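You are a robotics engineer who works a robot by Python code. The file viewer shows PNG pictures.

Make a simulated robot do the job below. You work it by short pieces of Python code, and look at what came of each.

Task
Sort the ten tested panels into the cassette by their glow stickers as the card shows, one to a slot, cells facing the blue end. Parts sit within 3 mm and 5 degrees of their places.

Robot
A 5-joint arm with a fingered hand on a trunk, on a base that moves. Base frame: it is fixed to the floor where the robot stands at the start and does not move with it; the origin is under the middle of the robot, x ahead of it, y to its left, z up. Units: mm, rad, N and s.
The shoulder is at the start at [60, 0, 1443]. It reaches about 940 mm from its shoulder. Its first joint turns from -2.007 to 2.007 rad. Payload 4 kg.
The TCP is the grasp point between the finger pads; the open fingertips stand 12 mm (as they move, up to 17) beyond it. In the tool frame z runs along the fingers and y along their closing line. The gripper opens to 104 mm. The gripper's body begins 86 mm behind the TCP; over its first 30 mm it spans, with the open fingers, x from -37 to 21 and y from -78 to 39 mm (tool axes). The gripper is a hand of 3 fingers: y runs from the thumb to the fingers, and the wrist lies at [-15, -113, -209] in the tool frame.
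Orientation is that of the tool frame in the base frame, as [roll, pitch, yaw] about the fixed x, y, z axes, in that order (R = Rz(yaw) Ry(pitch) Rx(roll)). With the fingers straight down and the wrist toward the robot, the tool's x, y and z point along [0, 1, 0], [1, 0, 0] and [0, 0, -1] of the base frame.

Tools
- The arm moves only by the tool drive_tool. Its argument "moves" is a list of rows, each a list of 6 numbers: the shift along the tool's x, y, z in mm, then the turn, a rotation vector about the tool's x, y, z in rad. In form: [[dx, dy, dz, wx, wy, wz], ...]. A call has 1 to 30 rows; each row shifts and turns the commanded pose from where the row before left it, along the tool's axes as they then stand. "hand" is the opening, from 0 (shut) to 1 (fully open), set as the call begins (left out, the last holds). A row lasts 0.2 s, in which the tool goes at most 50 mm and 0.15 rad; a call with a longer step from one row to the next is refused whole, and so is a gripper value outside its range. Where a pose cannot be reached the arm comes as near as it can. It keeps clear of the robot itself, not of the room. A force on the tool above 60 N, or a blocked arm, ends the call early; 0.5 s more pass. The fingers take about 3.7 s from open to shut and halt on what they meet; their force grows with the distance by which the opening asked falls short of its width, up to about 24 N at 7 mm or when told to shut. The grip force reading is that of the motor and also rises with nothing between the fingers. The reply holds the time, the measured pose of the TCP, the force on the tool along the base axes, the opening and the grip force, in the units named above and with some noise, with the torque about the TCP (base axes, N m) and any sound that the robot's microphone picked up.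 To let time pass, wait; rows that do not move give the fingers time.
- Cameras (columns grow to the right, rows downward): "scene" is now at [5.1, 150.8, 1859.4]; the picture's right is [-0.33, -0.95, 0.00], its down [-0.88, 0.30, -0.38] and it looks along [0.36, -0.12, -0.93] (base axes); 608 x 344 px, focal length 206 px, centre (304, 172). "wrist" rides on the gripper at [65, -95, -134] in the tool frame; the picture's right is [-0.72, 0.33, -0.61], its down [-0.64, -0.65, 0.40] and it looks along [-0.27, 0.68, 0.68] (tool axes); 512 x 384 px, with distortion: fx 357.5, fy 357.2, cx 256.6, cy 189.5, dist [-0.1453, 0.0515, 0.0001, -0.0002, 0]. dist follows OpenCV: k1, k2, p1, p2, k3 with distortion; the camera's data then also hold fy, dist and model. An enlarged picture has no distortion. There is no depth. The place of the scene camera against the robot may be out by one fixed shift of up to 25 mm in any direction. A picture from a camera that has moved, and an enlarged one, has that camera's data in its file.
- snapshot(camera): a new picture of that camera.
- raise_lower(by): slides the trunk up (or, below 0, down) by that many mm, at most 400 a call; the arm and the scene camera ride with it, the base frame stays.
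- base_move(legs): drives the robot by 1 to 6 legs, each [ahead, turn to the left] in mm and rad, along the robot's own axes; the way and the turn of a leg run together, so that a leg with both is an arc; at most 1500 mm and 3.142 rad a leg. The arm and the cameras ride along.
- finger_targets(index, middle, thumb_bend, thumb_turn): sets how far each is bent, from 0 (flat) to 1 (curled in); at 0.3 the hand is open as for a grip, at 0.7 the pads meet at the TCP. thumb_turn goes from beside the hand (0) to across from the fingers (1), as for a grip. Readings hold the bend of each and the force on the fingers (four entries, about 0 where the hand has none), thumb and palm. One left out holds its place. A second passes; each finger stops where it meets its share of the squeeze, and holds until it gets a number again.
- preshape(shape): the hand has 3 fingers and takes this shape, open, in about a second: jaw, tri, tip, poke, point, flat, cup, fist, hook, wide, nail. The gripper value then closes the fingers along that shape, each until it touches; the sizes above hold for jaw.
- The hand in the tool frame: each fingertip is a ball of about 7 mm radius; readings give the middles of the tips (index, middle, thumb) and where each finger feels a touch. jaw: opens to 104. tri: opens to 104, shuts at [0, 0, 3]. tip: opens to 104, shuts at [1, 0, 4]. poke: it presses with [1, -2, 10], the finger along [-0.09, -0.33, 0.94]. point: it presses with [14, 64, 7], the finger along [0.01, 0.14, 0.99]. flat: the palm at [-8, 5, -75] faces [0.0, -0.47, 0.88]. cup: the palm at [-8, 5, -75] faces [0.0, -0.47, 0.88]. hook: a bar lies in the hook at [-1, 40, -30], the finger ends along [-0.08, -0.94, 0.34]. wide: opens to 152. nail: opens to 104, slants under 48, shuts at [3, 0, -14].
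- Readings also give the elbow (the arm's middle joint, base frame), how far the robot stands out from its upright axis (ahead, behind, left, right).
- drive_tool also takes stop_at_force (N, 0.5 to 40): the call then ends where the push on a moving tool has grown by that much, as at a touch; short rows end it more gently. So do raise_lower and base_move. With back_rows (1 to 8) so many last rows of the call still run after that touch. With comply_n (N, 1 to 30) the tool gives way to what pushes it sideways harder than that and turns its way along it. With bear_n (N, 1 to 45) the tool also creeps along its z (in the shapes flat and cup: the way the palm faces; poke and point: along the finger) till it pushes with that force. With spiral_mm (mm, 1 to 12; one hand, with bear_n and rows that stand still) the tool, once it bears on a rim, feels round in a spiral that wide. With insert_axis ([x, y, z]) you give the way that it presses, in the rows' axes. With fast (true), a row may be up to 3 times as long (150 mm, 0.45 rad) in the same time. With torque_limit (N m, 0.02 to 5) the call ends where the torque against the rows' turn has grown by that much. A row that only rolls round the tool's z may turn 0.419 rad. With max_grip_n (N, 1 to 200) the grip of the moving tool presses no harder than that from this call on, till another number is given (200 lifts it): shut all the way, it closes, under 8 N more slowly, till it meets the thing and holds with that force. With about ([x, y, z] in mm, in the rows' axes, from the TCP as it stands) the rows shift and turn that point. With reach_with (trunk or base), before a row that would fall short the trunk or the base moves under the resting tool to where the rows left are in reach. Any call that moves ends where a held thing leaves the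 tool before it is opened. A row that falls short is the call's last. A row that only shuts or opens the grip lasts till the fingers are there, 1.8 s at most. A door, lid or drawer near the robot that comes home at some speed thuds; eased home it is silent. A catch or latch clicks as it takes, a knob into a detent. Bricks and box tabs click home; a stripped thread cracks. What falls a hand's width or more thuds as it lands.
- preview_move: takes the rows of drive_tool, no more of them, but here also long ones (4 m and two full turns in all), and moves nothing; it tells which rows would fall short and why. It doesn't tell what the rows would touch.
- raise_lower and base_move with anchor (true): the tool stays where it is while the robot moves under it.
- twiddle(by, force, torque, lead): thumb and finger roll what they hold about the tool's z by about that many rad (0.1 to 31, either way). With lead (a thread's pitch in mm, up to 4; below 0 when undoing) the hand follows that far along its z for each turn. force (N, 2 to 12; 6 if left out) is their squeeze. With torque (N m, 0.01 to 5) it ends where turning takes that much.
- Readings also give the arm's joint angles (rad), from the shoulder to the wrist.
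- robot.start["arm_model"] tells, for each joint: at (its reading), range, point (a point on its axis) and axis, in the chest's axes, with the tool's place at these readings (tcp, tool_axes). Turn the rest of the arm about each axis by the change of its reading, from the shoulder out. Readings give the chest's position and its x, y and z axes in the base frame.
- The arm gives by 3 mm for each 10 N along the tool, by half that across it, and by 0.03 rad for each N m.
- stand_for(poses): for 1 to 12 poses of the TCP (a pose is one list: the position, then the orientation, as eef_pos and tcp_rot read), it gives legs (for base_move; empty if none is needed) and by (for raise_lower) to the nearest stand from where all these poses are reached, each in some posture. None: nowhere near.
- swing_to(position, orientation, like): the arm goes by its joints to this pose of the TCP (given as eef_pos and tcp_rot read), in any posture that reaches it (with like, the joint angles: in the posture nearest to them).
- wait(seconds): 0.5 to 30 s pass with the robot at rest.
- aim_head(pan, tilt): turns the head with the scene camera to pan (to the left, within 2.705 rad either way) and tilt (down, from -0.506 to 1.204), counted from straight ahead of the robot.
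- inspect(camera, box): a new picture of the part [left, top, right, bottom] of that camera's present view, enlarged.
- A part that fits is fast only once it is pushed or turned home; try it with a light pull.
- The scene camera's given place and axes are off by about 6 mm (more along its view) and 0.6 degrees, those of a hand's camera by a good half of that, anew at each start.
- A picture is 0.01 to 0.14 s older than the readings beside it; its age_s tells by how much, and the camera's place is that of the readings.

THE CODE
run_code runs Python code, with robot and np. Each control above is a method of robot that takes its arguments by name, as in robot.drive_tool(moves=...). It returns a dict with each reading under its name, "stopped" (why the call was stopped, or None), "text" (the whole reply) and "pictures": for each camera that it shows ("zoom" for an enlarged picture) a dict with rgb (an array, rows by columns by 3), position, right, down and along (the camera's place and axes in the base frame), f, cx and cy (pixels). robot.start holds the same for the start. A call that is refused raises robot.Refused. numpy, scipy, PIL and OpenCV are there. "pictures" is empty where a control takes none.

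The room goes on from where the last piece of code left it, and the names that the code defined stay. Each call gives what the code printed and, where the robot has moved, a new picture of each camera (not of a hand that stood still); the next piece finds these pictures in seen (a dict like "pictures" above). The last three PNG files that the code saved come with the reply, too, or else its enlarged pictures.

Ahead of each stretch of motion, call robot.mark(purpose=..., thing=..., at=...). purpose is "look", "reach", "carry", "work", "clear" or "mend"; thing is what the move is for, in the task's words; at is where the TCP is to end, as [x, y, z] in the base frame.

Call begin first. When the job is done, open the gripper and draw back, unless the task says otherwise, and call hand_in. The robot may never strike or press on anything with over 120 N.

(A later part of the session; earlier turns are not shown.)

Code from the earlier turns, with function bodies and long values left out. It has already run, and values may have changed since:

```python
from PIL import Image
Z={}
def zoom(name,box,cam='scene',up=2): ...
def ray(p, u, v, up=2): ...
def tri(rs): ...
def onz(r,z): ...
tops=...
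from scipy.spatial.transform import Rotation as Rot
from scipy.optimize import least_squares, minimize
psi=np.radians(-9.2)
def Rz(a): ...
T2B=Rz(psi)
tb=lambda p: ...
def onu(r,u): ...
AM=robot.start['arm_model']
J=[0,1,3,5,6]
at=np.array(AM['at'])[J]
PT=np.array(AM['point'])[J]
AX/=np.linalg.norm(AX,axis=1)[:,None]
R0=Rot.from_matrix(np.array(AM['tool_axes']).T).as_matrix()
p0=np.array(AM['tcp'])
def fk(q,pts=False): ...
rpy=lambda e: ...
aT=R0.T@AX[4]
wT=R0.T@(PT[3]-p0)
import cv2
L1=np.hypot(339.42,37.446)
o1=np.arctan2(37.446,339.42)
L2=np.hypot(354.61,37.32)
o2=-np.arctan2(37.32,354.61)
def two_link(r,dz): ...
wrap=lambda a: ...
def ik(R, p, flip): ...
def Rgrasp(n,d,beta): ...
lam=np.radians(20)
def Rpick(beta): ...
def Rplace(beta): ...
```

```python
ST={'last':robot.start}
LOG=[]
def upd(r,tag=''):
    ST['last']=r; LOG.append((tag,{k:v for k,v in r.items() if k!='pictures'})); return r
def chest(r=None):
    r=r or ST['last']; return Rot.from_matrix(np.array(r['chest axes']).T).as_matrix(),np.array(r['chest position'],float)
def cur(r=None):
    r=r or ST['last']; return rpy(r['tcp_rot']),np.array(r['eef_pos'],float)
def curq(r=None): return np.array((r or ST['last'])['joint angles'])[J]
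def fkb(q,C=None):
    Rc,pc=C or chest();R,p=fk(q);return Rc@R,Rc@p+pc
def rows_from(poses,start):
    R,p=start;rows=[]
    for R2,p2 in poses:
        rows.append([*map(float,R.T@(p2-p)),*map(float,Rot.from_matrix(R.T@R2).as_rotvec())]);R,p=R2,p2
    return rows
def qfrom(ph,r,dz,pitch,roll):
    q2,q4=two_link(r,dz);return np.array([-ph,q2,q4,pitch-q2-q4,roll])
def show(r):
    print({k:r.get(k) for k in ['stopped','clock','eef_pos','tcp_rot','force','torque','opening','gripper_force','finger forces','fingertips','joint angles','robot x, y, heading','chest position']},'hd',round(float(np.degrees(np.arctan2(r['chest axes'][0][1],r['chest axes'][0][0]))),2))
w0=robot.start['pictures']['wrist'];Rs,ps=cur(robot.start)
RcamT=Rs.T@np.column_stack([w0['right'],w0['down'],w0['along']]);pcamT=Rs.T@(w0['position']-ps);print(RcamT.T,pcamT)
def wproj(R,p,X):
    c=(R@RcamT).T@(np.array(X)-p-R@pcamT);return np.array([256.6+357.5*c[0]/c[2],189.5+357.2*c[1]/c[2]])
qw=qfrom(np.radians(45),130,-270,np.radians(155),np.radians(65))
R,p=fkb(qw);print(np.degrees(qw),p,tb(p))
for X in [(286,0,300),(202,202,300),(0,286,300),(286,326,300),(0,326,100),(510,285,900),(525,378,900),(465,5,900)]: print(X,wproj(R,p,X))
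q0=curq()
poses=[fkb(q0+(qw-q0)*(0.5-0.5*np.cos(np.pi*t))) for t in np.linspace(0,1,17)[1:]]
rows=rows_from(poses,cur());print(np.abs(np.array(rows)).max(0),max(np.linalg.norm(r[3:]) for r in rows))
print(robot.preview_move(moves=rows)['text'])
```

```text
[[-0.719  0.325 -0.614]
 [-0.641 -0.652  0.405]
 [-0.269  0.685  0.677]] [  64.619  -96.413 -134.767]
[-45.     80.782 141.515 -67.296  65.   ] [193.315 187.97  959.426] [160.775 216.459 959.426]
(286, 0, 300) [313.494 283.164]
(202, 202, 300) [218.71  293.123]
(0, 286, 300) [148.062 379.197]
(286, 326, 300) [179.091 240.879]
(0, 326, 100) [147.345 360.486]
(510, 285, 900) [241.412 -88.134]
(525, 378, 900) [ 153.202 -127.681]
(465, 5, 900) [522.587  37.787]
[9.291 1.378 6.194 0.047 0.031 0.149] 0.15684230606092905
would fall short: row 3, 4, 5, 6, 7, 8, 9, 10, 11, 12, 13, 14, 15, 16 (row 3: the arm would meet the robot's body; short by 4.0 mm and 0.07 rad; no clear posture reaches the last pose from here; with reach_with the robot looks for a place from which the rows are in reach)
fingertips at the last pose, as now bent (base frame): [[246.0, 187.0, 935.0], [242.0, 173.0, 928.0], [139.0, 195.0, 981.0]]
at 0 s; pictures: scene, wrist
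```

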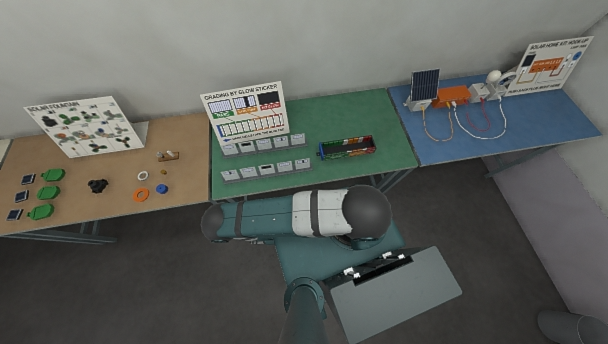

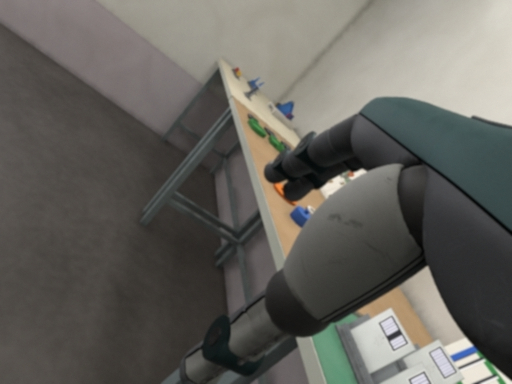

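```python
def qpar(q):
    _,_,P=fk(q,True);ph=-q[0];w=P[3]-np.array([60,-0.3,0.1])
    return np.array([ph,w[0]*np.cos(ph)+w[1]*np.sin(ph),w[2],q[1]+q[2]+q[3],q[4]])
def okq(q):
    a=qpar(curq());b=qpar(q);m1=a.copy();m1[1]=330;m2=b.copy();m2[1]=max(330,b[1])
    ps=[a+(m1-a)*t for t in (0.3,0.6,1)]+[m1+(m2-m1)*t for t in np.linspace(0,1,9)[1:]]+[m2+(b-m2)*t for t in (0.5,1)]
    r=robot.preview_move(moves=rows_from([fkb(qfrom(*x)) for x in ps],cur()))
    return r
r=okq(qfrom(np.radians(45),300,-340,np.radians(147),np.radians(65)));print(r)
r=okq(qfrom(np.radians(45),50,-340,np.radians(147),np.radians(65)));print(r)
```

```text
{'stopped': None, 'text': 'every row is in reach\nfingertips at the last pose, as now bent (base frame): [[390.0, 330.0, 887.0], [386.0, 316.0, 877.0], [278.0, 334.0, 922.0]]', 'every row is in reach': '', 'fingertips at the last pose, as now bent (base frame)': [[390.0, 330.0, 887.0], [386.0, 316.0, 877.0], [278.0, 334.0, 922.0]], 'pictures': {}}
{'stopped': None, 'text': 'every row is in reach\nfingertips at the last pose, as now bent (base frame): [[212.0, 153.0, 887.0], [209.0, 139.0, 877.0], [101.0, 157.0, 922.0]]', 'every row is in reach': '', 'fingertips at the last pose, as now bent (base frame)': [[212.0, 153.0, 887.0], [209.0, 139.0, 877.0], [101.0, 157.0, 922.0]], 'pictures': {}}
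at 0 s; pictures: scene, wrist
```

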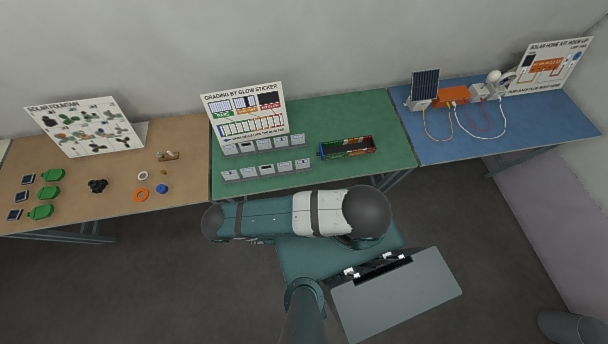

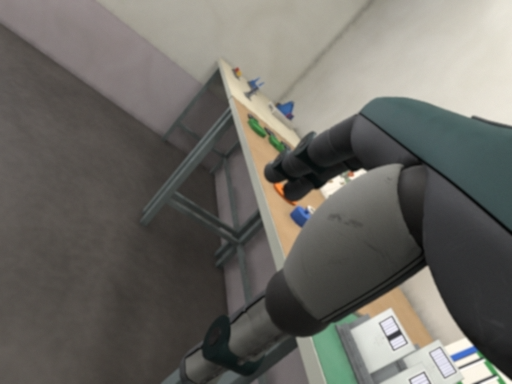

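```python
for dz in (-345,-290,-240):
    out=[]
    for ph in (0,20,35,50,65,80,95,110):
        lo,hi=0,330
        for i in range(5):
            m=(lo+hi)/2
            try: ok='every row' in okq(qfrom(np.radians(ph),m,dz,np.radians(147),np.radians(65)))['text']
            except robot.Refused as e: ok=False;print(e)
            if ok: hi=m
            else: lo=m
        out.append((ph,round(hi)))
    print(dz,out)
```

```text
-345 [(0, 10), (20, 10), (35, 10), (50, 41), (65, 165), (80, 62), (95, 62), (110, 330)]
-290 [(0, 10), (20, 10), (35, 10), (50, 155), (65, 227), (80, 196), (95, 196), (110, 330)]
-240 [(0, 124), (20, 124), (35, 144), (50, 206), (65, 258), (80, 237), (95, 227), (110, 330)]
at 0 s; pictures: scene, wrist
```

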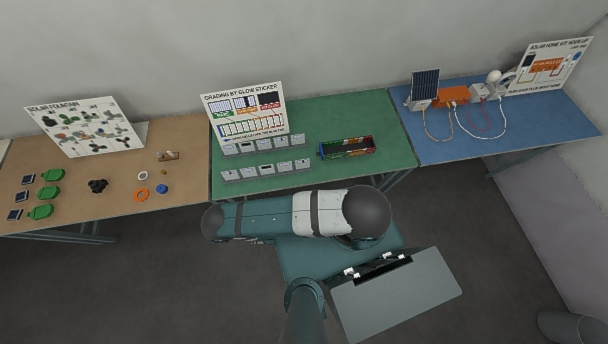

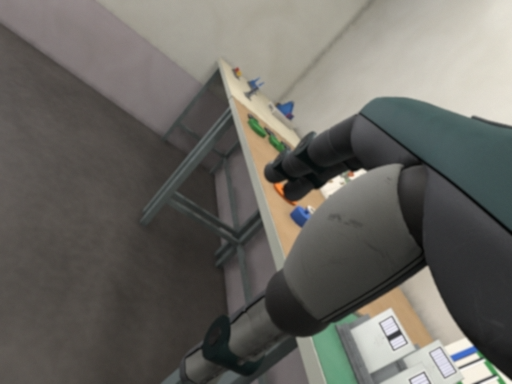

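```python
from scipy.interpolate import CubicSpline, PchipInterpolator
def resample(fun,vmax=40,wmax=0.125,ease=True,N=300):
    ts=np.linspace(0,1,N);P=[fun(t) for t in ts]
    ds=[max(np.linalg.norm(b[1]-a[1])/vmax,Rot.from_matrix(a[0].T@b[0]).magnitude()/wmax) for a,b in zip(P[:-1],P[1:])]
    S=np.r_[0,np.cumsum(ds)]
    e0,e1=(ease,ease) if isinstance(ease,bool) else ease
    pre=[0.35,0.7] if e0 else [];post=[0.7,0.35] if e1 else []
    n=max(0,int(np.ceil(S[-1]-sum(pre)-sum(post))))
    w=np.array(pre+[1]*n+post);s=np.cumsum(w)/w.sum()*S[-1]
    return [fun(t) for t in np.interp(s,S,ts)]
def bez(ctrl):
    ctrl=np.array(ctrl,float)
    def f(t):
        c=ctrl
        while len(c)>1:c=c[:-1]*(1-t)+c[1:]*t
        return c[0]
    return f
a=qpar(curq());b=np.array([np.radians(40),215,-280,np.radians(158),np.radians(58)])
m=a+(b-a)*0.3;m[1]=240
f=bez([a,m,b]);poses=resample(lambda t:fkb(qfrom(*f(t))))
rows=rows_from(poses,fkb(curq()));t=robot.preview_move(moves=rows)['text'];print(len(rows),t,tb(poses[-1][1]),[tb(p).round() for R,p in poses])
if 'every row' in t:
    robot.mark(purpose='reach',thing='first panel in the front rack',at=poses[-1][1].tolist())
    r=upd(robot.drive_tool(moves=rows,hand=0.3),'w1');show(r);print(poses[-1][1],Rot.from_matrix(poses[-1][0]).as_euler('xyz'),r['pictures'].keys())
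```

```text
15 would fall short: row 2, 3, 4, 5, 6, 7, 8, 9, 10, 11, 12, 13, 14, 15 (row 2: the arm would meet the robot's body; short by 15.0 mm and 0.07 rad; another posture of the arm reaches the last pose; with reach_with the robot looks for a place from which the rows are in reach)
fingertips at the last pose, as now bent (base frame): [[316.0, 220.0, 919.0], [313.0, 204.0, 912.0], [209.0, 228.0, 965.0]] [224.129 258.948 942.826] [array([ 98., 302., 954.]), array([109., 319., 951.]), array([124., 335., 947.]), array([139., 344., 944.]), array([153., 347., 942.]), array([167., 346., 940.]), array([179., 342., 938.]), array([189., 335., 938.]), array([199., 326., 937.]), array([207., 315., 938.]), array([213., 303., 938.]), array([218., 289., 939.]), array([222., 275., 941.]), array([224., 264., 942.]), array([224., 259., 943.])]
at 0 s; pictures: scene, wrist
```

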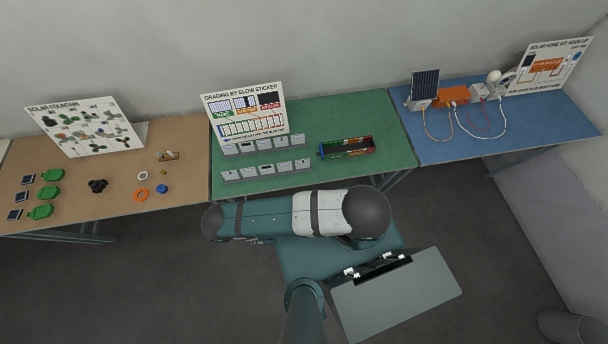

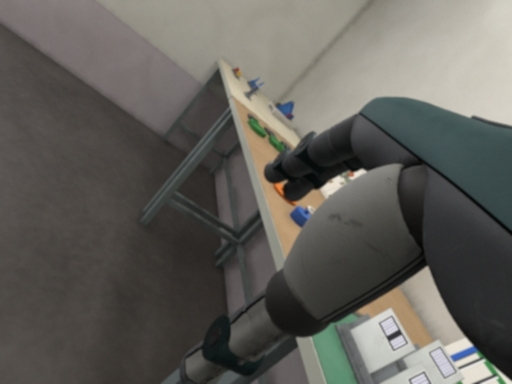

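```python
m1=a+(b-a)*0.33;m1[0]=a[0];m1[1]=230;m1[2]=a[2]
m2=a+(b-a)*0.66;m2[0]=a[0];m2[1]=270;m2[2]=-320
f=bez([a,m1,m2,b]);poses=resample(lambda t:fkb(qfrom(*f(t))))
rows=rows_from(poses,fkb(curq()));t=robot.preview_move(moves=rows)['text'];print(len(rows),t,tb(poses[-1][1]),[tb(p).round().tolist() for R,p in poses])
if 'every row' in t:
    robot.mark(purpose='reach',thing='first panel in the front rack',at=poses[-1][1].tolist())
    r=upd(robot.drive_tool(moves=rows,hand=0.3),'w1');show(r);print(poses[-1][1],Rot.from_matrix(poses[-1][0]).as_euler('xyz'),r['pictures'].keys())
```

```text
16 every row is in reach
fingertips at the last pose, as now bent (base frame): [[316.0, 220.0, 919.0], [313.0, 204.0, 913.0], [209.0, 228.0, 965.0]] [224.129 258.948 942.826] [[93.0, 303.0, 951.0], [95.0, 323.0, 944.0], [97.0, 346.0, 935.0], [101.0, 362.0, 929.0], [106.0, 373.0, 925.0], [114.0, 377.0, 924.0], [124.0, 376.0, 924.0], [136.0, 371.0, 924.0], [149.0, 362.0, 926.0], [163.0, 350.0, 928.0], [177.0, 336.0, 931.0], [190.0, 319.0, 934.0], [203.0, 301.0, 937.0], [214.0, 281.0, 940.0], [221.0, 266.0, 942.0], [224.0, 259.0, 943.0]]
{'stopped': None, 'clock': 3.7, 'eef_pos': [261.5, 220.5, 942.8], 'tcp_rot': [-2.707, -0.322, 1.294], 'force': [0.1, -0.5, -0.4], 'torque': [0.0, 0.05, -0.01], 'opening': 32.3, 'gripper_force': 0.1, 'finger forces': [0.0, 0.0, 0.0, 0.1, 0.0, 0.1], 'fingertips': [[6.2, 22.5, 3.7], [-11.2, 24.0, 4.8], [0.2, -23.1, 3.5]], 'joint angles': [-0.7, 1.299, 0.0, 2.3, 0.0, -0.841, 1.009], 'robot x, y, heading': [-1.8, 1.2, 0.004], 'chest position': [-1.0, -0.4, 1443.2]} hd 0.0
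[262.646 219.783 942.826] [-2.707 -0.323  1.291] dict_keys([])
at 4 s; pictures: scene, wrist
```

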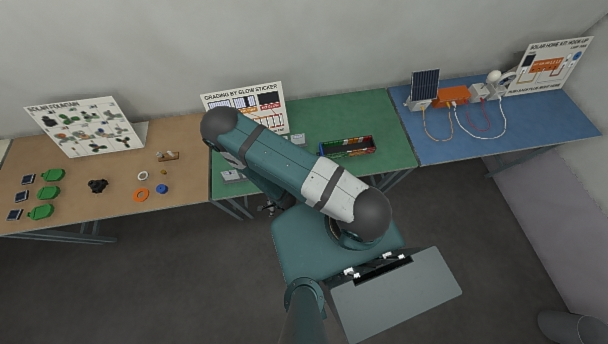

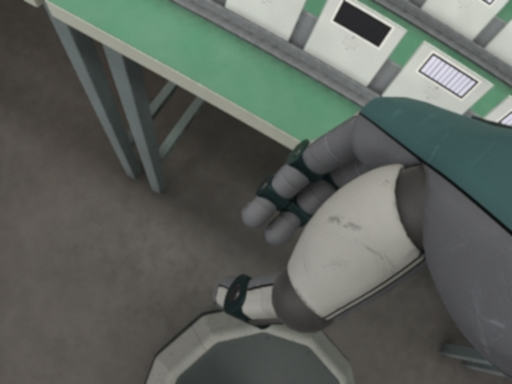

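```python
def snap(name,cam,up=2):
    p=robot.snapshot(camera=cam)['pictures'][cam];Z[name]=p;p['rd']=dict(ST['last']);p['cam']=cam
    if up: Image.fromarray(p['rgb']).resize((p['rgb'].shape[1]*up,p['rgb'].shape[0]*up),Image.BICUBIC).save(name+'.png')
    return p
def zoom(name,box,cam='scene',up=2):
    p=robot.inspect(camera=cam,box=[float(x) for x in box])['pictures']['zoom']; Z[name]=p;p['rd']=dict(ST['last']);p['cam']=cam
    if up: im=Image.fromarray(p['rgb']); im.resize((im.width*up,im.height*up),Image.BICUBIC).save(name+'.png')
    return p
for k in Z: Z[k]['rd']=robot.start; Z[k]['cam']='wrist' if k[0]=='w' else 'scene'
def ray(p,u,v,up=2):
    u=(u+0.5)/up-0.5; v=(v+0.5)/up-0.5
    x=(u-p['cx'])/p['f'];y=(v-p['cy'])/p.get('fy',p['f'])
    if 'dist' in p:
        x,y=cv2.undistortPoints(np.array([[[x,y]]],float),np.eye(3),np.array(p['dist'],float))[0,0]
    d=np.array(p['along'])+np.array(p['right'])*x+np.array(p['down'])*y
    return np.array(p['position'],float),d/np.linalg.norm(d)
p=snap('w1s','wrist')
for z in (150,250,350): print(z,[onz(ray(p,*uv,up=1),z)[:2].round() for uv in [(146,380),(160,350),(205,313),(290,320),(325,333),(352,368)]])
print('leg foot',[tb(onz(ray(p,*uv,up=1),0)).round() for uv in [(160,194),(167,187),(441,350),(445,343)]])
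zoom('w1z',[200,0,512,150],cam='wrist');zoom('s1',[245,185,305,225]);
```

```text
150 [array([ 10., 277.]), array([ 88., 270.]), array([210., 195.]), array([263., -25.]), array([ 259., -129.]), array([ 192., -230.])]
250 [array([ 33., 273.]), array([103., 267.]), array([212., 200.]), array([260.,   2.]), array([256., -91.]), array([ 196., -181.])]
350 [array([ 57., 269.]), array([118., 264.]), array([215., 204.]), array([257.,  29.]), array([254., -53.]), array([ 201., -133.])]
leg foot [array([422., 525.,   0.]), array([453., 519.,   0.]), array([ 414., -545.,    0.]), array([ 442., -552.,    0.])]
at 4 s; pictures: w1s.png, w1z.png, s1.png
```

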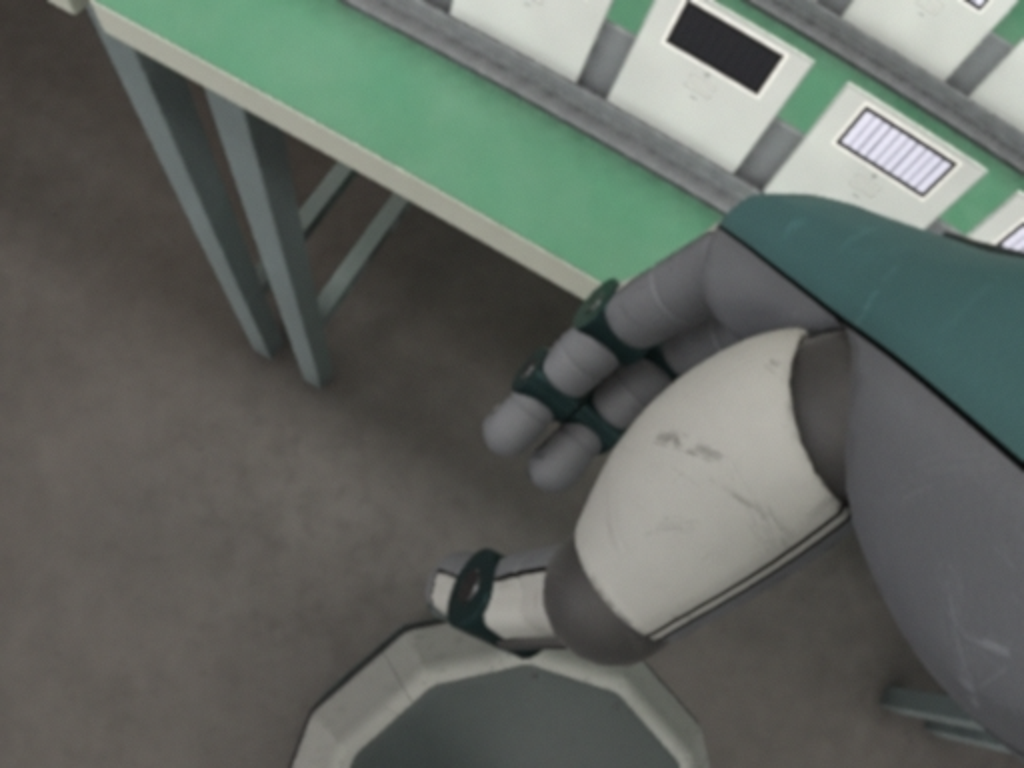

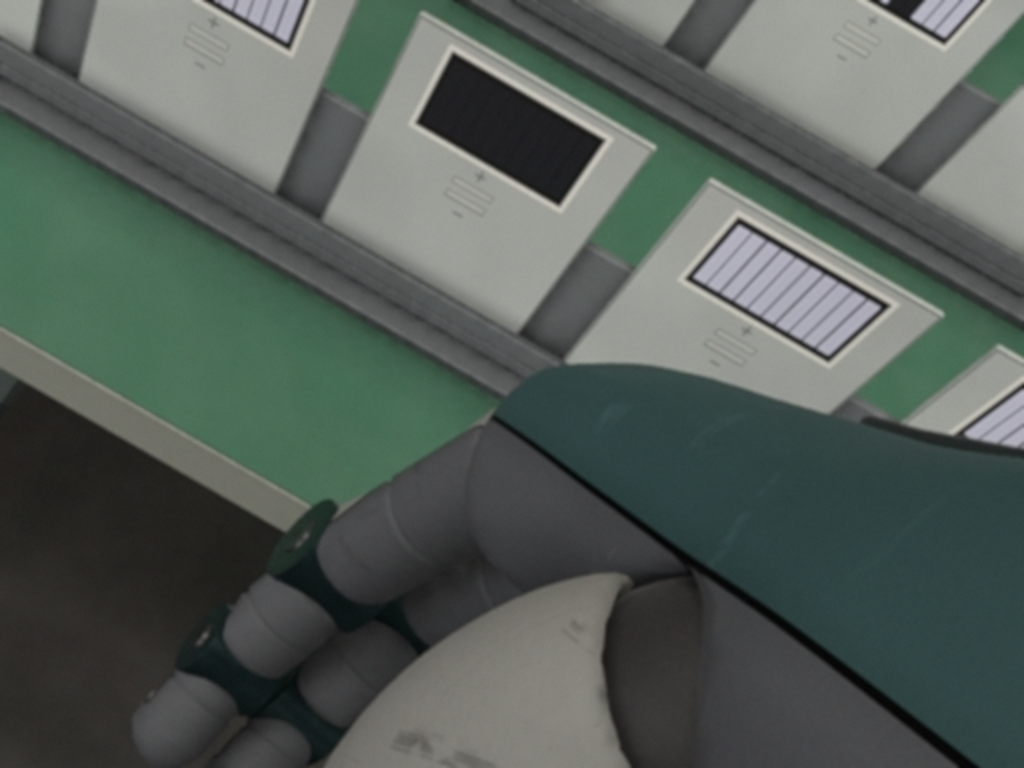

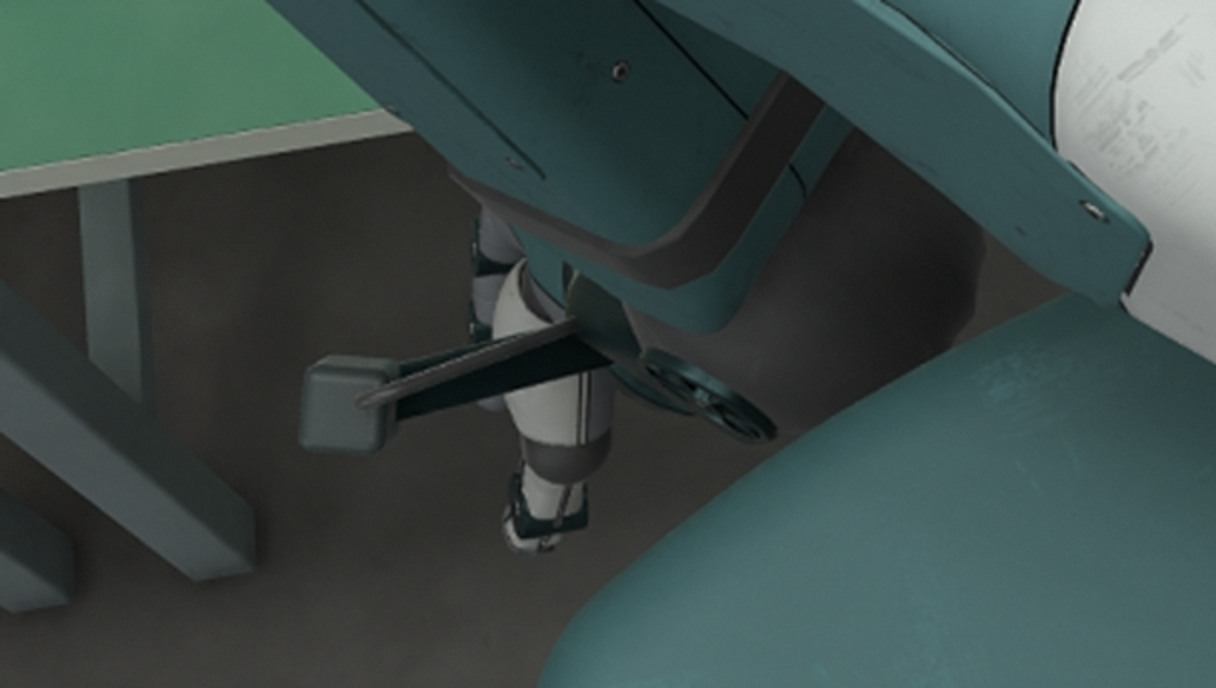

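```python
def onx_tool(p,u,v,x,up=2):
    o,d=ray(p,u,v,up);R,t=cur(p['rd']);o=R.T@(o-t);d=R.T@d;s=(x-o[0])/d[0];return (o+d*s).round(1),round(s)
p=Z['w1s']
for nm,uv,xs in [('idx tip',(508,430),(6.2,)),('mid tip',(552,467),(-11,)),('idx j3 face',(527,374),(15,18)),('idx j3',(548,388),(7,9)),('idx j2 face',(596,305),(19,22)),('idx j2',(615,328),(9,11)),('idx j1',(750,285),(10,14)),('th j face',(472,588),(8,11,14)),('th knuckle',(610,598),(-5,0,5))]:
    print(nm,[onx_tool(p,*uv,x) for x in xs])
R,t=cur();print(wproj(R,t,t+R@np.array([0.2,-23.1,3.5]))*2,wproj(R,t,t+R@np.array([6.2,22.5,3.7]))*2,wproj(R,t,t+R@np.array([-11.2,24,4.8]))*2)
print((R.T@np.column_stack([p['right'],p['down'],p['along']])).T,R.T@(p['position']-t))
R,t=fkb(curq());print((R.T@np.column_stack([p['right'],p['down'],p['along']])).T,R.T@(p['position']-t))
R,t=fkb(curq(robot.start));p=w0;print((R.T@np.column_stack([p['right'],p['down'],p['along']])).T,R.T@(p['position']-t))
zoom('w1h',[190,130,400,340],cam='wrist');
```

```text
idx tip [(array([ 6.2, 26.5,  1. ]), 191)]
mid tip [(array([-11. ,  27.7,   2.1]), 199)]
idx j3 face [(array([ 15. ,  30.8, -14.9]), 180), (array([ 18. ,  23.3, -22.1]), 170)]
idx j3 [(array([  7. ,  34.5, -12.7]), 187), (array([  9. ,  30. , -16.9]), 180)]
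idx j2 face [(array([ 19. ,  33.1, -43.3]), 164), (array([ 22. ,  24.8, -49.2]), 153)]
idx j2 [(array([  9. ,  39.6, -37.7]), 175), (array([ 11. ,  34.8, -41.2]), 169)]
idx j1 [(array([ 10. ,  19.8, -80.5]), 138), (array([ 14. ,  11.5, -84.5]), 128)]
th j face [(array([  8. , -30. , -20.4]), 143), (array([ 11. , -33.4, -26.4]), 136), (array([ 14. , -36.8, -32.5]), 128)]
th knuckle [(array([ -5. , -29.6, -45.8]), 130), (array([  0. , -34.3, -52.1]), 121), (array([  5. , -38.9, -58.4]), 112)]
[447.655 598.177] [496.691 438.62 ] [541.884 475.081]
[[-0.718  0.327 -0.615]
 [-0.642 -0.652  0.403]
 [-0.269  0.684  0.678]] [  65.02   -94.635 -134.615]
[[-0.719  0.325 -0.614]
 [-0.64  -0.653  0.404]
 [-0.27   0.684  0.678]] [  66.269  -94.288 -133.914]
[[-0.72   0.327 -0.612]
 [-0.641 -0.652  0.405]
 [-0.266  0.684  0.679]] [  63.855  -95.263 -135.484]
at 4 s; pictures: w1h.png
```

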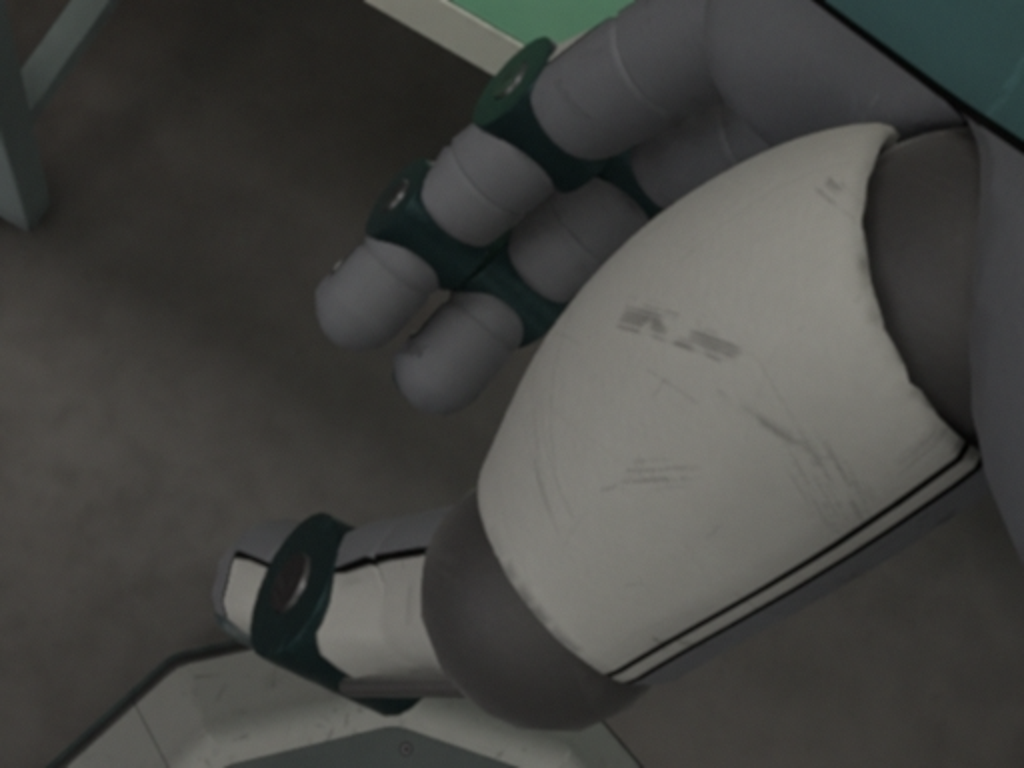

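```python
from scipy.ndimage import map_coordinates, gaussian_filter
def gray(p):
    if 'g' not in p: p['g']=gaussian_filter(p['rgb'].astype(float).mean(2),0.6)
    return p['g']
def edge_pts(g,A,B,sign,rng=2.5,n=None,trim=0.1,thr=3):
    # sign: +1 brighter along normal (normal = rot90 of A->B: (dy,-dx)), 0 any
    A=np.array(A,float);B=np.array(B,float);L=np.linalg.norm(B-A);t=(B-A)/L;nn=np.array([t[1],-t[0]])
    n=n or max(4,int(L/2));s=np.arange(-rng-1,rng+1.01,0.25);out=[]
    for f in np.linspace(trim,1-trim,n):
        c=A+(B-A)*f
        if not(3<c[0]<g.shape[1]-4 and 3<c[1]<g.shape[0]-4): continue
        pr=np.mean([map_coordinates(g,[c[1]+k*t[1]+s*nn[1],c[0]+k*t[0]+s*nn[0]],order=1,mode='nearest') for k in (-1,0,1)],0)
        d=(pr[4:]-pr[:-4]);ss=s[2:-2];d=np.abs(d) if sign==0 else d*sign
        i=np.argmax(d)
        if i<2 or i>len(d)-3 or d[i]<thr: continue
        den=d[i-2]-2*d[i]+d[i+2];o=0.5*(d[i-2]-d[i+2])/den*0.5 if den<0 else 0
        out.append(c+nn*(ss[i]+o))
    return np.array(out)
def fitline(P):
    for it in range(4):
        c=P.mean(0);n=np.linalg.svd(P-c)[2][1];e=np.abs((P-c)@n);k=e<max(0.25,2.2*np.median(e)*1.48)
        if k.sum()<3 or k.all():break
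        P=P[k]
    return np.r_[n,-n@c]
def quad(p,C,rng=2.5):
    # corners TL,TR,BR,BL clockwise on screen, dark inside
    C=np.array(C,float)
    for it in range(3):
        Ls=[fitline(edge_pts(gray(p),C[i],C[(i+1)%4],1,rng if it==0 else 1.5)) for i in range(4)]
        C=np.array([(lambda x:x[:2]/x[2])(np.cross(Ls[i-1],Ls[i])) for i in range(4)])
    return C
h2=lambda C:(np.array(C,float)+0.5)/2-0.5
OBS=[] # (image, key, uv, sigma px)
def add_st(n,k,C,rng=2.5):
    Q=quad(Z[n],C,rng);print(n,k,np.abs(Q-C).max().round(2))
    for i in range(4): OBS.append((n,(k,'s',i),Q[i],0.3))
for n,k,C in [('w','F1',[(410,299),(501,252),(622,452),(521,503)]),('w','B1',[(771,524),(855,483),(987,680),(897,723)]),
 ('w1z','F3',[(454,52),(607,141),(559,206),(416,122)]),('w1z','F4',[(738,217),(890,306),(829,362),(686,279)]),
 ('a','F1',[(344,522),(472,502),(485,535),(361,555)]),('a','F2',[(576,485),(701,466),(711,500),(590,519)]),('a','F3',[(804,450),(927,431),(934,465),(813,484)]),('a','F4',[(1030,414),(1151,395),(1155,431),(1036,449)]),
 ('a','B1',[(338,201),(458,182),(471,218),(354,237)]),('a','B2',[(556,168),(674,149),(685,186),(569,205)]),('a','B3',[(772,136),(889,117),(895,154),(782,173)]),('a','B4',[(986,104),(1101,86),(1105,124),(993,142)]),
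 ('b','F5',[(702,449),(823,430),(824,465),(706,484)]),('b','B5',[(646,138),(762,119),(763,157),(649,175)])]:
    add_st(n,k,h2(C))
for k,(n,a_,b_) in tops.items():
    OBS.append((n,(k,'m',0),h2(a_),0.8));OBS.append((n,(k,'m',1),h2(b_),0.8))
for n,k,i,uv in [('w','F1',0,(490,200)),('w','F1',1,(675,501)),('w','F2',0,(727,588)),('w','B1',0,(838,434)),('w1z','F3',0,(422,13)),('w1z','F3',1,(655,149)),('w1z','F4',0,(711,181)),('w1z','F4',1,(943,315)),('w1z','F5',0,(999,347))]:
    OBS.append((n,(k,'m',i),h2(uv),1.0))
PN=['F1','F2','F3','F4','F5','B1','B2','B3','B4','B5']
PR={'psi':(psi,0.05),'lam':(lam,0.1),'zt':(900,30),'uF':(455,30),'uB':(608,30),'W':(76,10),'sw':(52,10),'sh':(20,10),'so':(5,5)}
for i,k in enumerate(PN): PR['v'+k]=(452-94.6*(i%5),30)
for i in range(3):
    PR['ss%d'%i]=(0,15);PR['sp%d'%i]=(0,4 if i<2 else 6);PR['sr%d'%i]=(0,0.008);PR['wp%d'%i]=(0,2.5 if i<2 else 4);PR['wr%d'%i]=(0,0.005)
TH=3.0
g3=lambda P,k:np.array([P[k+'0'],P[k+'1'],P[k+'2']])
def campose(p,P,name=None):
    R=Rot.from_matrix(np.column_stack([p['right'],p['down'],p['along']])).as_matrix() if 'R' not in p else p['R'];p['R']=R
    o=np.array(p['position'],float)
    if p['cam']=='wrist': o=o+R@g3(P,'wp');R=R@Rot.from_rotvec(g3(P,'wr')).as_matrix()
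    else: o=o+R@g3(P,'sp')+np.array(p['rd']['chest axes']).T@g3(P,'ss');R=R@Rot.from_rotvec(g3(P,'sr')).as_matrix()
    return R,o
def proj(p,X,P=None,cp=None):
    R,o=cp or campose(p,P or PP);c=(np.array(X,float)-o)@R;x=c[...,0]/c[...,2];y=c[...,1]/c[...,2]
    if 'dist' in p:
        k1,k2,p1,p2,_=p['dist'];r2=x*x+y*y;k=1+k1*r2+k2*r2*r2;x,y=x*k+2*p1*x*y+p2*(r2+2*x*x),y*k+p1*(r2+2*y*y)+2*p2*x*y
    return np.stack([p['cx']+CO+p['f']*x,p['cy']+CO+p.get('fy',p['f'])*y],-1)
CO=-0.5
def plocal(P,kind,i):
    # panel frame: x left (seen from sticker side), y to the cell side, z down; origin top centre of sticker face
    sx=[1,-1,-1,1][i];lo=[0,0,1,1][i]
    if kind=='s': return np.array([sx*P['sw']/2,0,P['so']+lo*P['sh']])
    return np.array([sx*P['W']/2,{'m':TH/2,'f':0,'b':TH}[kind],lo*P.get('H',75)])
def rackpose(P,k):
    l=P['lam'];Rt=Rz(P['psi'])
    R=Rt@np.column_stack([[0,1,0],[np.cos(l),0,-np.sin(l)],[-np.sin(l),0,-np.cos(l)]])
    return R,Rt@np.array([P['u'+k[0]],P['v'+k],P['zt']])
def mpoint(P,key):
    R,t=rackpose(P,key[0]);return R@plocal(P,key[1],key[2])+t
def solve(verbose=True):
    global PP
    ks=list(PR);x0=np.array([PP.get(k,PR[k][0]) for k in ks],float);mu=np.array([PR[k][0] for k in ks]);sg=np.array([PR[k][1] for k in ks])
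    def res(x):
        P=dict(zip(ks,x));cps={n:campose(Z[n],P,n) for n in {o[0] for o in OBS}};mp={k:mpoint(P,k) for k in {o[1] for o in OBS}}
        return np.concatenate([(proj(Z[n],mp[k],cp=cps[n])-uv)/s for n,k,uv,s in OBS]+[(x-mu)/sg])
    s=least_squares(res,x0,x_scale=sg,loss='soft_l1',f_scale=2.5);PP=dict(zip(ks,s.x));sd=np.sqrt(np.diag(np.linalg.inv(s.jac.T@s.jac)))
    e=res(s.x)[:2*len(OBS)].reshape(-1,2)
    if verbose:
        print('rms',np.sqrt((e**2).mean()).round(2),'; '.join('%s %.4g±%.1g'%(k,PP[k],d) for k,d in zip(ks,sd)))
        print([(o[0],o[1],(x*o[3]).round(1).tolist()) for o,x in zip(OBS,e) if np.abs(x).max()>3])
PP={};solve()
```

```text
w F1 0.52
w B1 0.95
w1z F3 1.27
w1z F4 0.89
a F1 2.15
a F2 1.84
a F3 1.43
a F4 1.04
a B1 1.8
a B2 1.31
a B3 1.13
a B4 0.9
b F5 0.65
b B5 1.39
rms 36.08 psi -0.4732±0.009; lam -0.03718±0.01; zt 1197±4; uF 337.8±4; uB 468.1±6; W 59.88±1; sw 40.01±0.6; sh 23.26±0.4; so 2.524±0.2; vF1 400.6±4; vF2 327.5±3; vF3 254±3; vF4 180±3; vF5 106±4; vB1 405.2±4; vB2 330±3; vB3 254.9±3; vB4 179.9±3; vB5 104.5±4; ss0 -20.9±9; sp0 -1.534±4; sr0 0.1266±0.01; wp0 -1.207±2; wr0 0.6525±0.007; ss1 44.9±6; sp1 1.142±4; sr1 0.1254±0.004; wp1 -0.7606±2; wr1 0.7954±0.008; ss2 29.1±1e+01; sp2 -5.321±6; sr2 0.2917±0.008; wp2 -2.663±3; wr2 0.4166±0.006
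[('w', ('F1', 's', 0), [1.3, 20.7]), ('w', ('F1', 's', 1), [51.3, 29.7]), ('w', ('F1', 's', 2), [-0.7, -1.4]), ('w', ('F1', 's', 3), [-49.6, -15.7]), ('w', ('B1', 's', 0), [1.4, 10.3]), ('w', ('B1', 's', 1), [54.4, 23.6]), ('w', ('B1', 's', 2), [-0.0, -9.9]), ('w', ('B1', 's', 3), [-52.7, -27.5]), ('w1z', ('F3', 's', 0), [1.6, -5.4]), ('w1z', ('F3', 's', 1), [6.8, -0.7]), ('w1z', ('F3', 's', 2), [-0.4, 20.3]), ('w1z', ('F3', 's', 3), [-8.7, 16.5]), ('w1z', ('F4', 's', 0), [4.5, -0.6]), ('w1z', ('F4', 's', 1), [-0.9, -2.3]), ('w1z', ('F4', 's', 2), [-1.7, 17.5]), ('w1z', ('F4', 's', 3), [0.3, 19.6]), ('a', ('F1', 's', 0), [-1.0, 0.4]), ('a', ('F1', 's', 2), [2.2, -0.6]), ('a', ('F1', 's', 3), [1.7, -0.7]), ('a', ('F2', 's', 0), [-1.2, 0.6]), ('a', ('F2', 's', 2), [1.0, -0.4]), ('a', ('F3', 's', 0), [-1.2, 0.1]), ('a', ('B1', 's', 0), [-1.2, -0.1]), ('a', ('B1', 's', 1), [-1.5, -0.1]), ('a', ('B1', 's', 3), [1.2, -0.2]), ('a', ('B2', 's', 3), [1.1, 0.2]), ('a', ('B1', 'm', 1), [-2.5, 0.5]), ('w', ('F1', 'm', 0), [-59.1, 68.7]), ('w', ('F1', 'm', 1), [-8.9, -105.1]), ('w', ('F2', 'm', 0), [0.5, -154.4]), ('w', ('B1', 'm', 0), [-53.5, 52.7]), ('w1z', ('F3', 'm', 0), [-2.2, -4.3]), ('w1z', ('F4', 'm', 1), [-9.1, -2.5]), ('w1z', ('F5', 'm', 0), [-13.7, -4.5])]
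at 4 s; pictures: none, as the robot has not moved
```

```python
OBS=[(n,(k[0],k[1],(k[2]-1)%4),uv,s) if n=='w' and k[1]=='s' else (n,k,uv,s) for n,k,uv,s in OBS]
PP={};solve()
```

```text
rms 0.52 psi -0.175±0.002; lam 0.2703±0.006; zt 889.4±2; uF 476.5±3; uB 634.8±4; W 78.52±0.8; sw 51.96±0.5; sh 23.43±0.2; so 4.099±0.1; vF1 459.2±4; vF2 362.4±3; vF3 265.8±2; vF4 168.8±2; vF5 71.94±2; vB1 459.3±4; vB2 362.6±3; vB3 265.7±2; vB4 169±2; vB5 71.96±2; ss0 9.954±6; sp0 0.2153±4; sr0 0.02047±0.006; wp0 -0.2364±2; wr0 0.001078±0.002; ss1 -6.589±5; sp1 -0.7604±4; sr1 0.003347±0.003; wp1 3.638±1; wr1 -0.001035±0.002; ss2 0.7491±1e+01; sp2 0.5671±6; sr2 0.01534±0.001; wp2 -1.923±2; wr2 -7.649e-05±0.001
[]
at 4 s; pictures: none, as the robot has not moved
```

```python
def cray(p,u,v,up=2):
    u=(u+0.5)/up-0.5-CO; v=(v+0.5)/up-0.5-CO
    x=(u-p['cx'])/p['f'];y=(v-p['cy'])/p.get('fy',p['f'])
    if 'dist' in p: x,y=cv2.undistortPoints(np.array([[[x,y]]],float),np.eye(3),np.array(p['dist'],float))[0,0]
    R,o=campose(p,PP);d=R@np.array([x,y,1]);return o,d/np.linalg.norm(d)
T2B=Rz(PP['psi'])
for z in (800,810,820):
    print(z,[tb(onz(cray(Z[n],*uv),z)).round(1)[:2] for n,uv in [('t',(146,612)),('t',(1122,452)),('l2',(1200,176)),('l1',(10,262)),('w1z',(0,326)),('w1z',(305,505)),('w',(0,505)),('w',(84,767))]])
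zoom('c1',[314,136,352,163]);zoom('c2',[343,131,381,158]);zoom('k',[195,78,295,150])
```

```text
800 [array([371.4, 574.2]), array([ 371.5, -579.4]), array([369.9, 326.7]), array([ 369.3, -236.8]), array([369.7, 379.5]), array([368.8, 260.9]), array([373.3, 436.5]), array([372.6, 383.2])]
810 [array([367.8, 570.2]), array([ 367.9, -572.6]), array([366.3, 325. ]), array([ 365.8, -233.2]), array([364. , 376.2]), array([363.1, 261.4]), array([357.1, 424.2]), array([356.4, 373.2])]
820 [array([364.3, 566.1]), array([ 364.3, -565.7]), array([362.7, 323.3]), array([ 362.2, -229.6]), array([358.2, 372.9]), array([357.4, 261.8]), array([341., 412.]), array([340.3, 363.3])]
at 4 s; pictures: c1.png, c2.png, k.png
```

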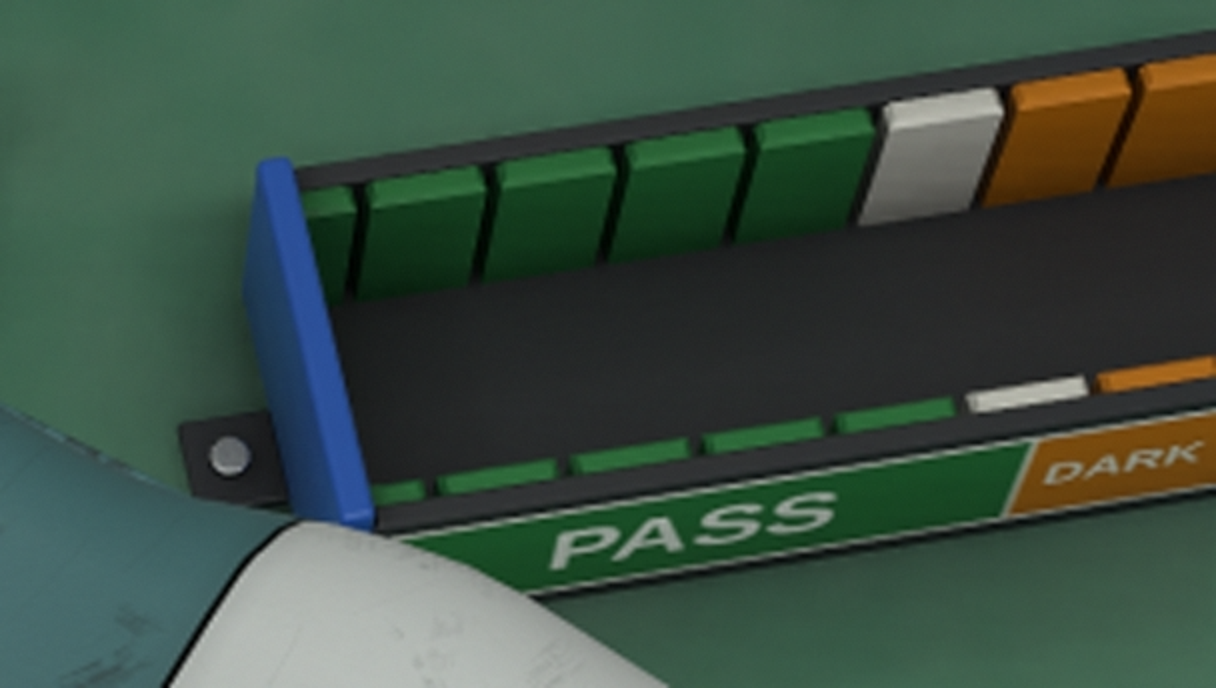

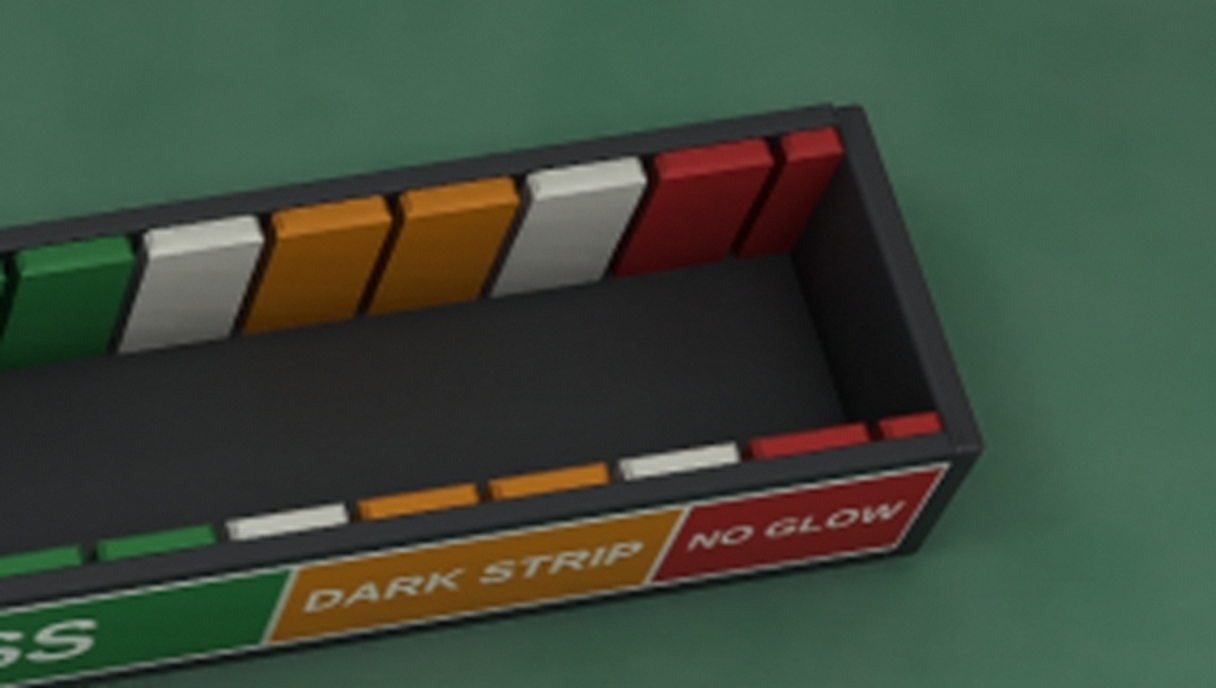

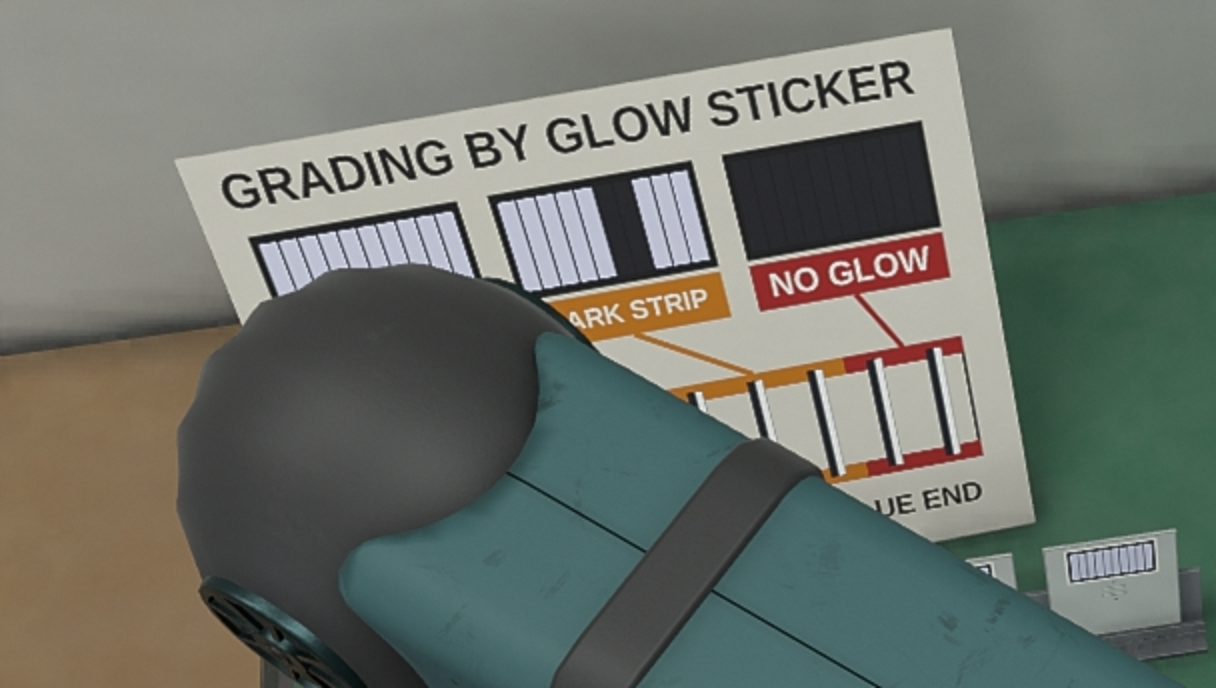

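```python
def onax(r,ax,val):
    o,d=r;o=tb(o);d=tb(d);return (o+d*(val-o[ax])/d[ax]).round(1)
A=onax(cray(Z['k'],1035,521),2,801);print('card BR',A,'TR',onax(cray(Z['k'],951,28),1,A[1]))
for z in (1000,1050,1100):print(z,onax(cray(Z['k'],951,28),2,z),onax(cray(Z['k'],175,160),2,z))
print('card BL',onax(cray(Z['a'],308,193),2,801))
A=onax(cray(Z['c2'],917,553),2,801);B=onax(cray(Z['c'],160,565),2,801);print(A,B)
print('top right',onax(cray(Z['c2'],984,446),0,A[0]),onax(cray(Z['c2'],984,446),1,A[1]))
print('blue top',onax(cray(Z['c'],171,488),0,B[0]),onax(cray(Z['c'],171,488),1,B[1]))
for z in (845,850):
  print(z,'outer',[onax(cray(Z['c2'],*uv),2,z) for uv in [(984,446),(862,105),(836,126),(942,431)]])
  print('front slots',[onax(cray(Z[n],*uv),2,z)[:2] for n,uv in [('c1',(431,488)),('c1',(564,467)),('c1',(696,446)),('c1',(829,426)),('c1',(960,405)),('c2',(352,511)),('c2',(483,491)),('c2',(614,471)),('c2',(744,451)),('c2',(873,431))]])
  print('back slots',[onax(cray(Z[n],*uv),2,z)[:2] for n,uv in [('c1',(360,194)),('c1',(490,174)),('c1',(620,155)),('c1',(749,135)),('c1',(878,116)),('c2',(267,224)),('c2',(394,205)),('c2',(521,185)),('c2',(648,166)),('c2',(775,147))]])
  print('white ribs',[onax(cray(Z['c2'],*uv),2,z)[:2] for uv in [(580,164),(585,185),(677,451),(682,471)]])
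A=onax(cray(Z['c2'],585,185),2,848);print('rib bottom',onax(cray(Z['c2'],492,297),0,A[0]),onax(cray(Z['c2'],603,279),0,A[0]),onax(cray(Z['c2'],616,277),0,A[0]),onax(cray(Z['c2'],530,198),0,A[0]),onax(cray(Z['c2'],646,180),0,A[0]))
```

```text
card BR [716.4 110.1 801. ] TR [1116.4  110.1  830.3]
1000 [ 930.9  115.7 1000. ] [ 907.   564.8 1000. ]
1050 [ 876.2  117.4 1050. ] [ 853.7  540.4 1050. ]
1100 [ 821.5  119.  1100. ] [ 800.4  515.9 1100. ]
card BL [695.1 528.5 801. ]
[ 492.9 -355.9  801. ] [493.2 -44.7 801. ]
top right [ 492.9 -355.5  850. ] [ 493.3 -355.9  849.2]
blue top [493.2 -43.9 856.3] [495.2 -44.7 852.3]
845 outer [array([ 495.4, -358. ,  845. ]), array([ 586.1, -358.1,  845. ]), array([ 581.6, -350.6,  845. ]), array([ 500.7, -350. ,  845. ])]
front slots [array([503.2, -66.7]), array([503.2, -96.5]), array([ 503.3, -126.2]), array([ 503.2, -156.2]), array([ 503.3, -185.8]), array([ 503.6, -215.7]), array([ 503.5, -245.5]), array([ 503.4, -275.4]), array([ 503.3, -305.2]), array([ 503.3, -334.9])]
back slots [array([578.8, -66.8]), array([578.9, -96.7]), array([ 578.7, -126.6]), array([ 578.8, -156.4]), array([ 578.6, -186.3]), array([ 578.6, -216.1]), array([ 578.6, -245.7]), array([ 578.8, -275.5]), array([ 578.7, -305.3]), array([ 578.6, -335.3])]
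white ribs [array([ 581.9, -290.3]), array([ 576.2, -289.8]), array([ 505.9, -290.6]), array([ 500.8, -290.2])]
850 outer [array([ 492.9, -355.5,  850. ]), array([ 583.1, -355.7,  850. ]), array([ 578.7, -348.2,  850. ]), array([ 498.1, -347.5,  850. ])]
front slots [array([500.6, -65.6]), array([500.7, -95.3]), array([ 500.8, -124.9]), array([ 500.7, -154.7]), array([ 500.8, -184.2]), array([ 501. , -213.9]), array([ 500.9, -243.6]), array([ 500.8, -273.3]), array([ 500.8, -303. ]), array([ 500.8, -332.5])]
back slots [array([575.9, -65.8]), array([576. , -95.5]), array([ 575.8, -125.3]), array([ 575.9, -155. ]), array([ 575.8, -184.7]), array([ 575.7, -214.3]), array([ 575.7, -243.8]), array([ 575.9, -273.5]), array([ 575.8, -303.1]), array([ 575.7, -332.9])]
white ribs [array([ 578.9, -288.1]), array([ 573.4, -287.7]), array([ 503.3, -288.4]), array([ 498.3, -288.1])]
rib bottom [ 574.5 -277.8  803. ] [ 574.5 -304.5  803.5] [ 574.5 -307.7  803.5] [ 574.5 -276.2  846. ] [ 574.5 -303.3  846.1]
at 4 s; pictures: none, as the robot has not moved
```

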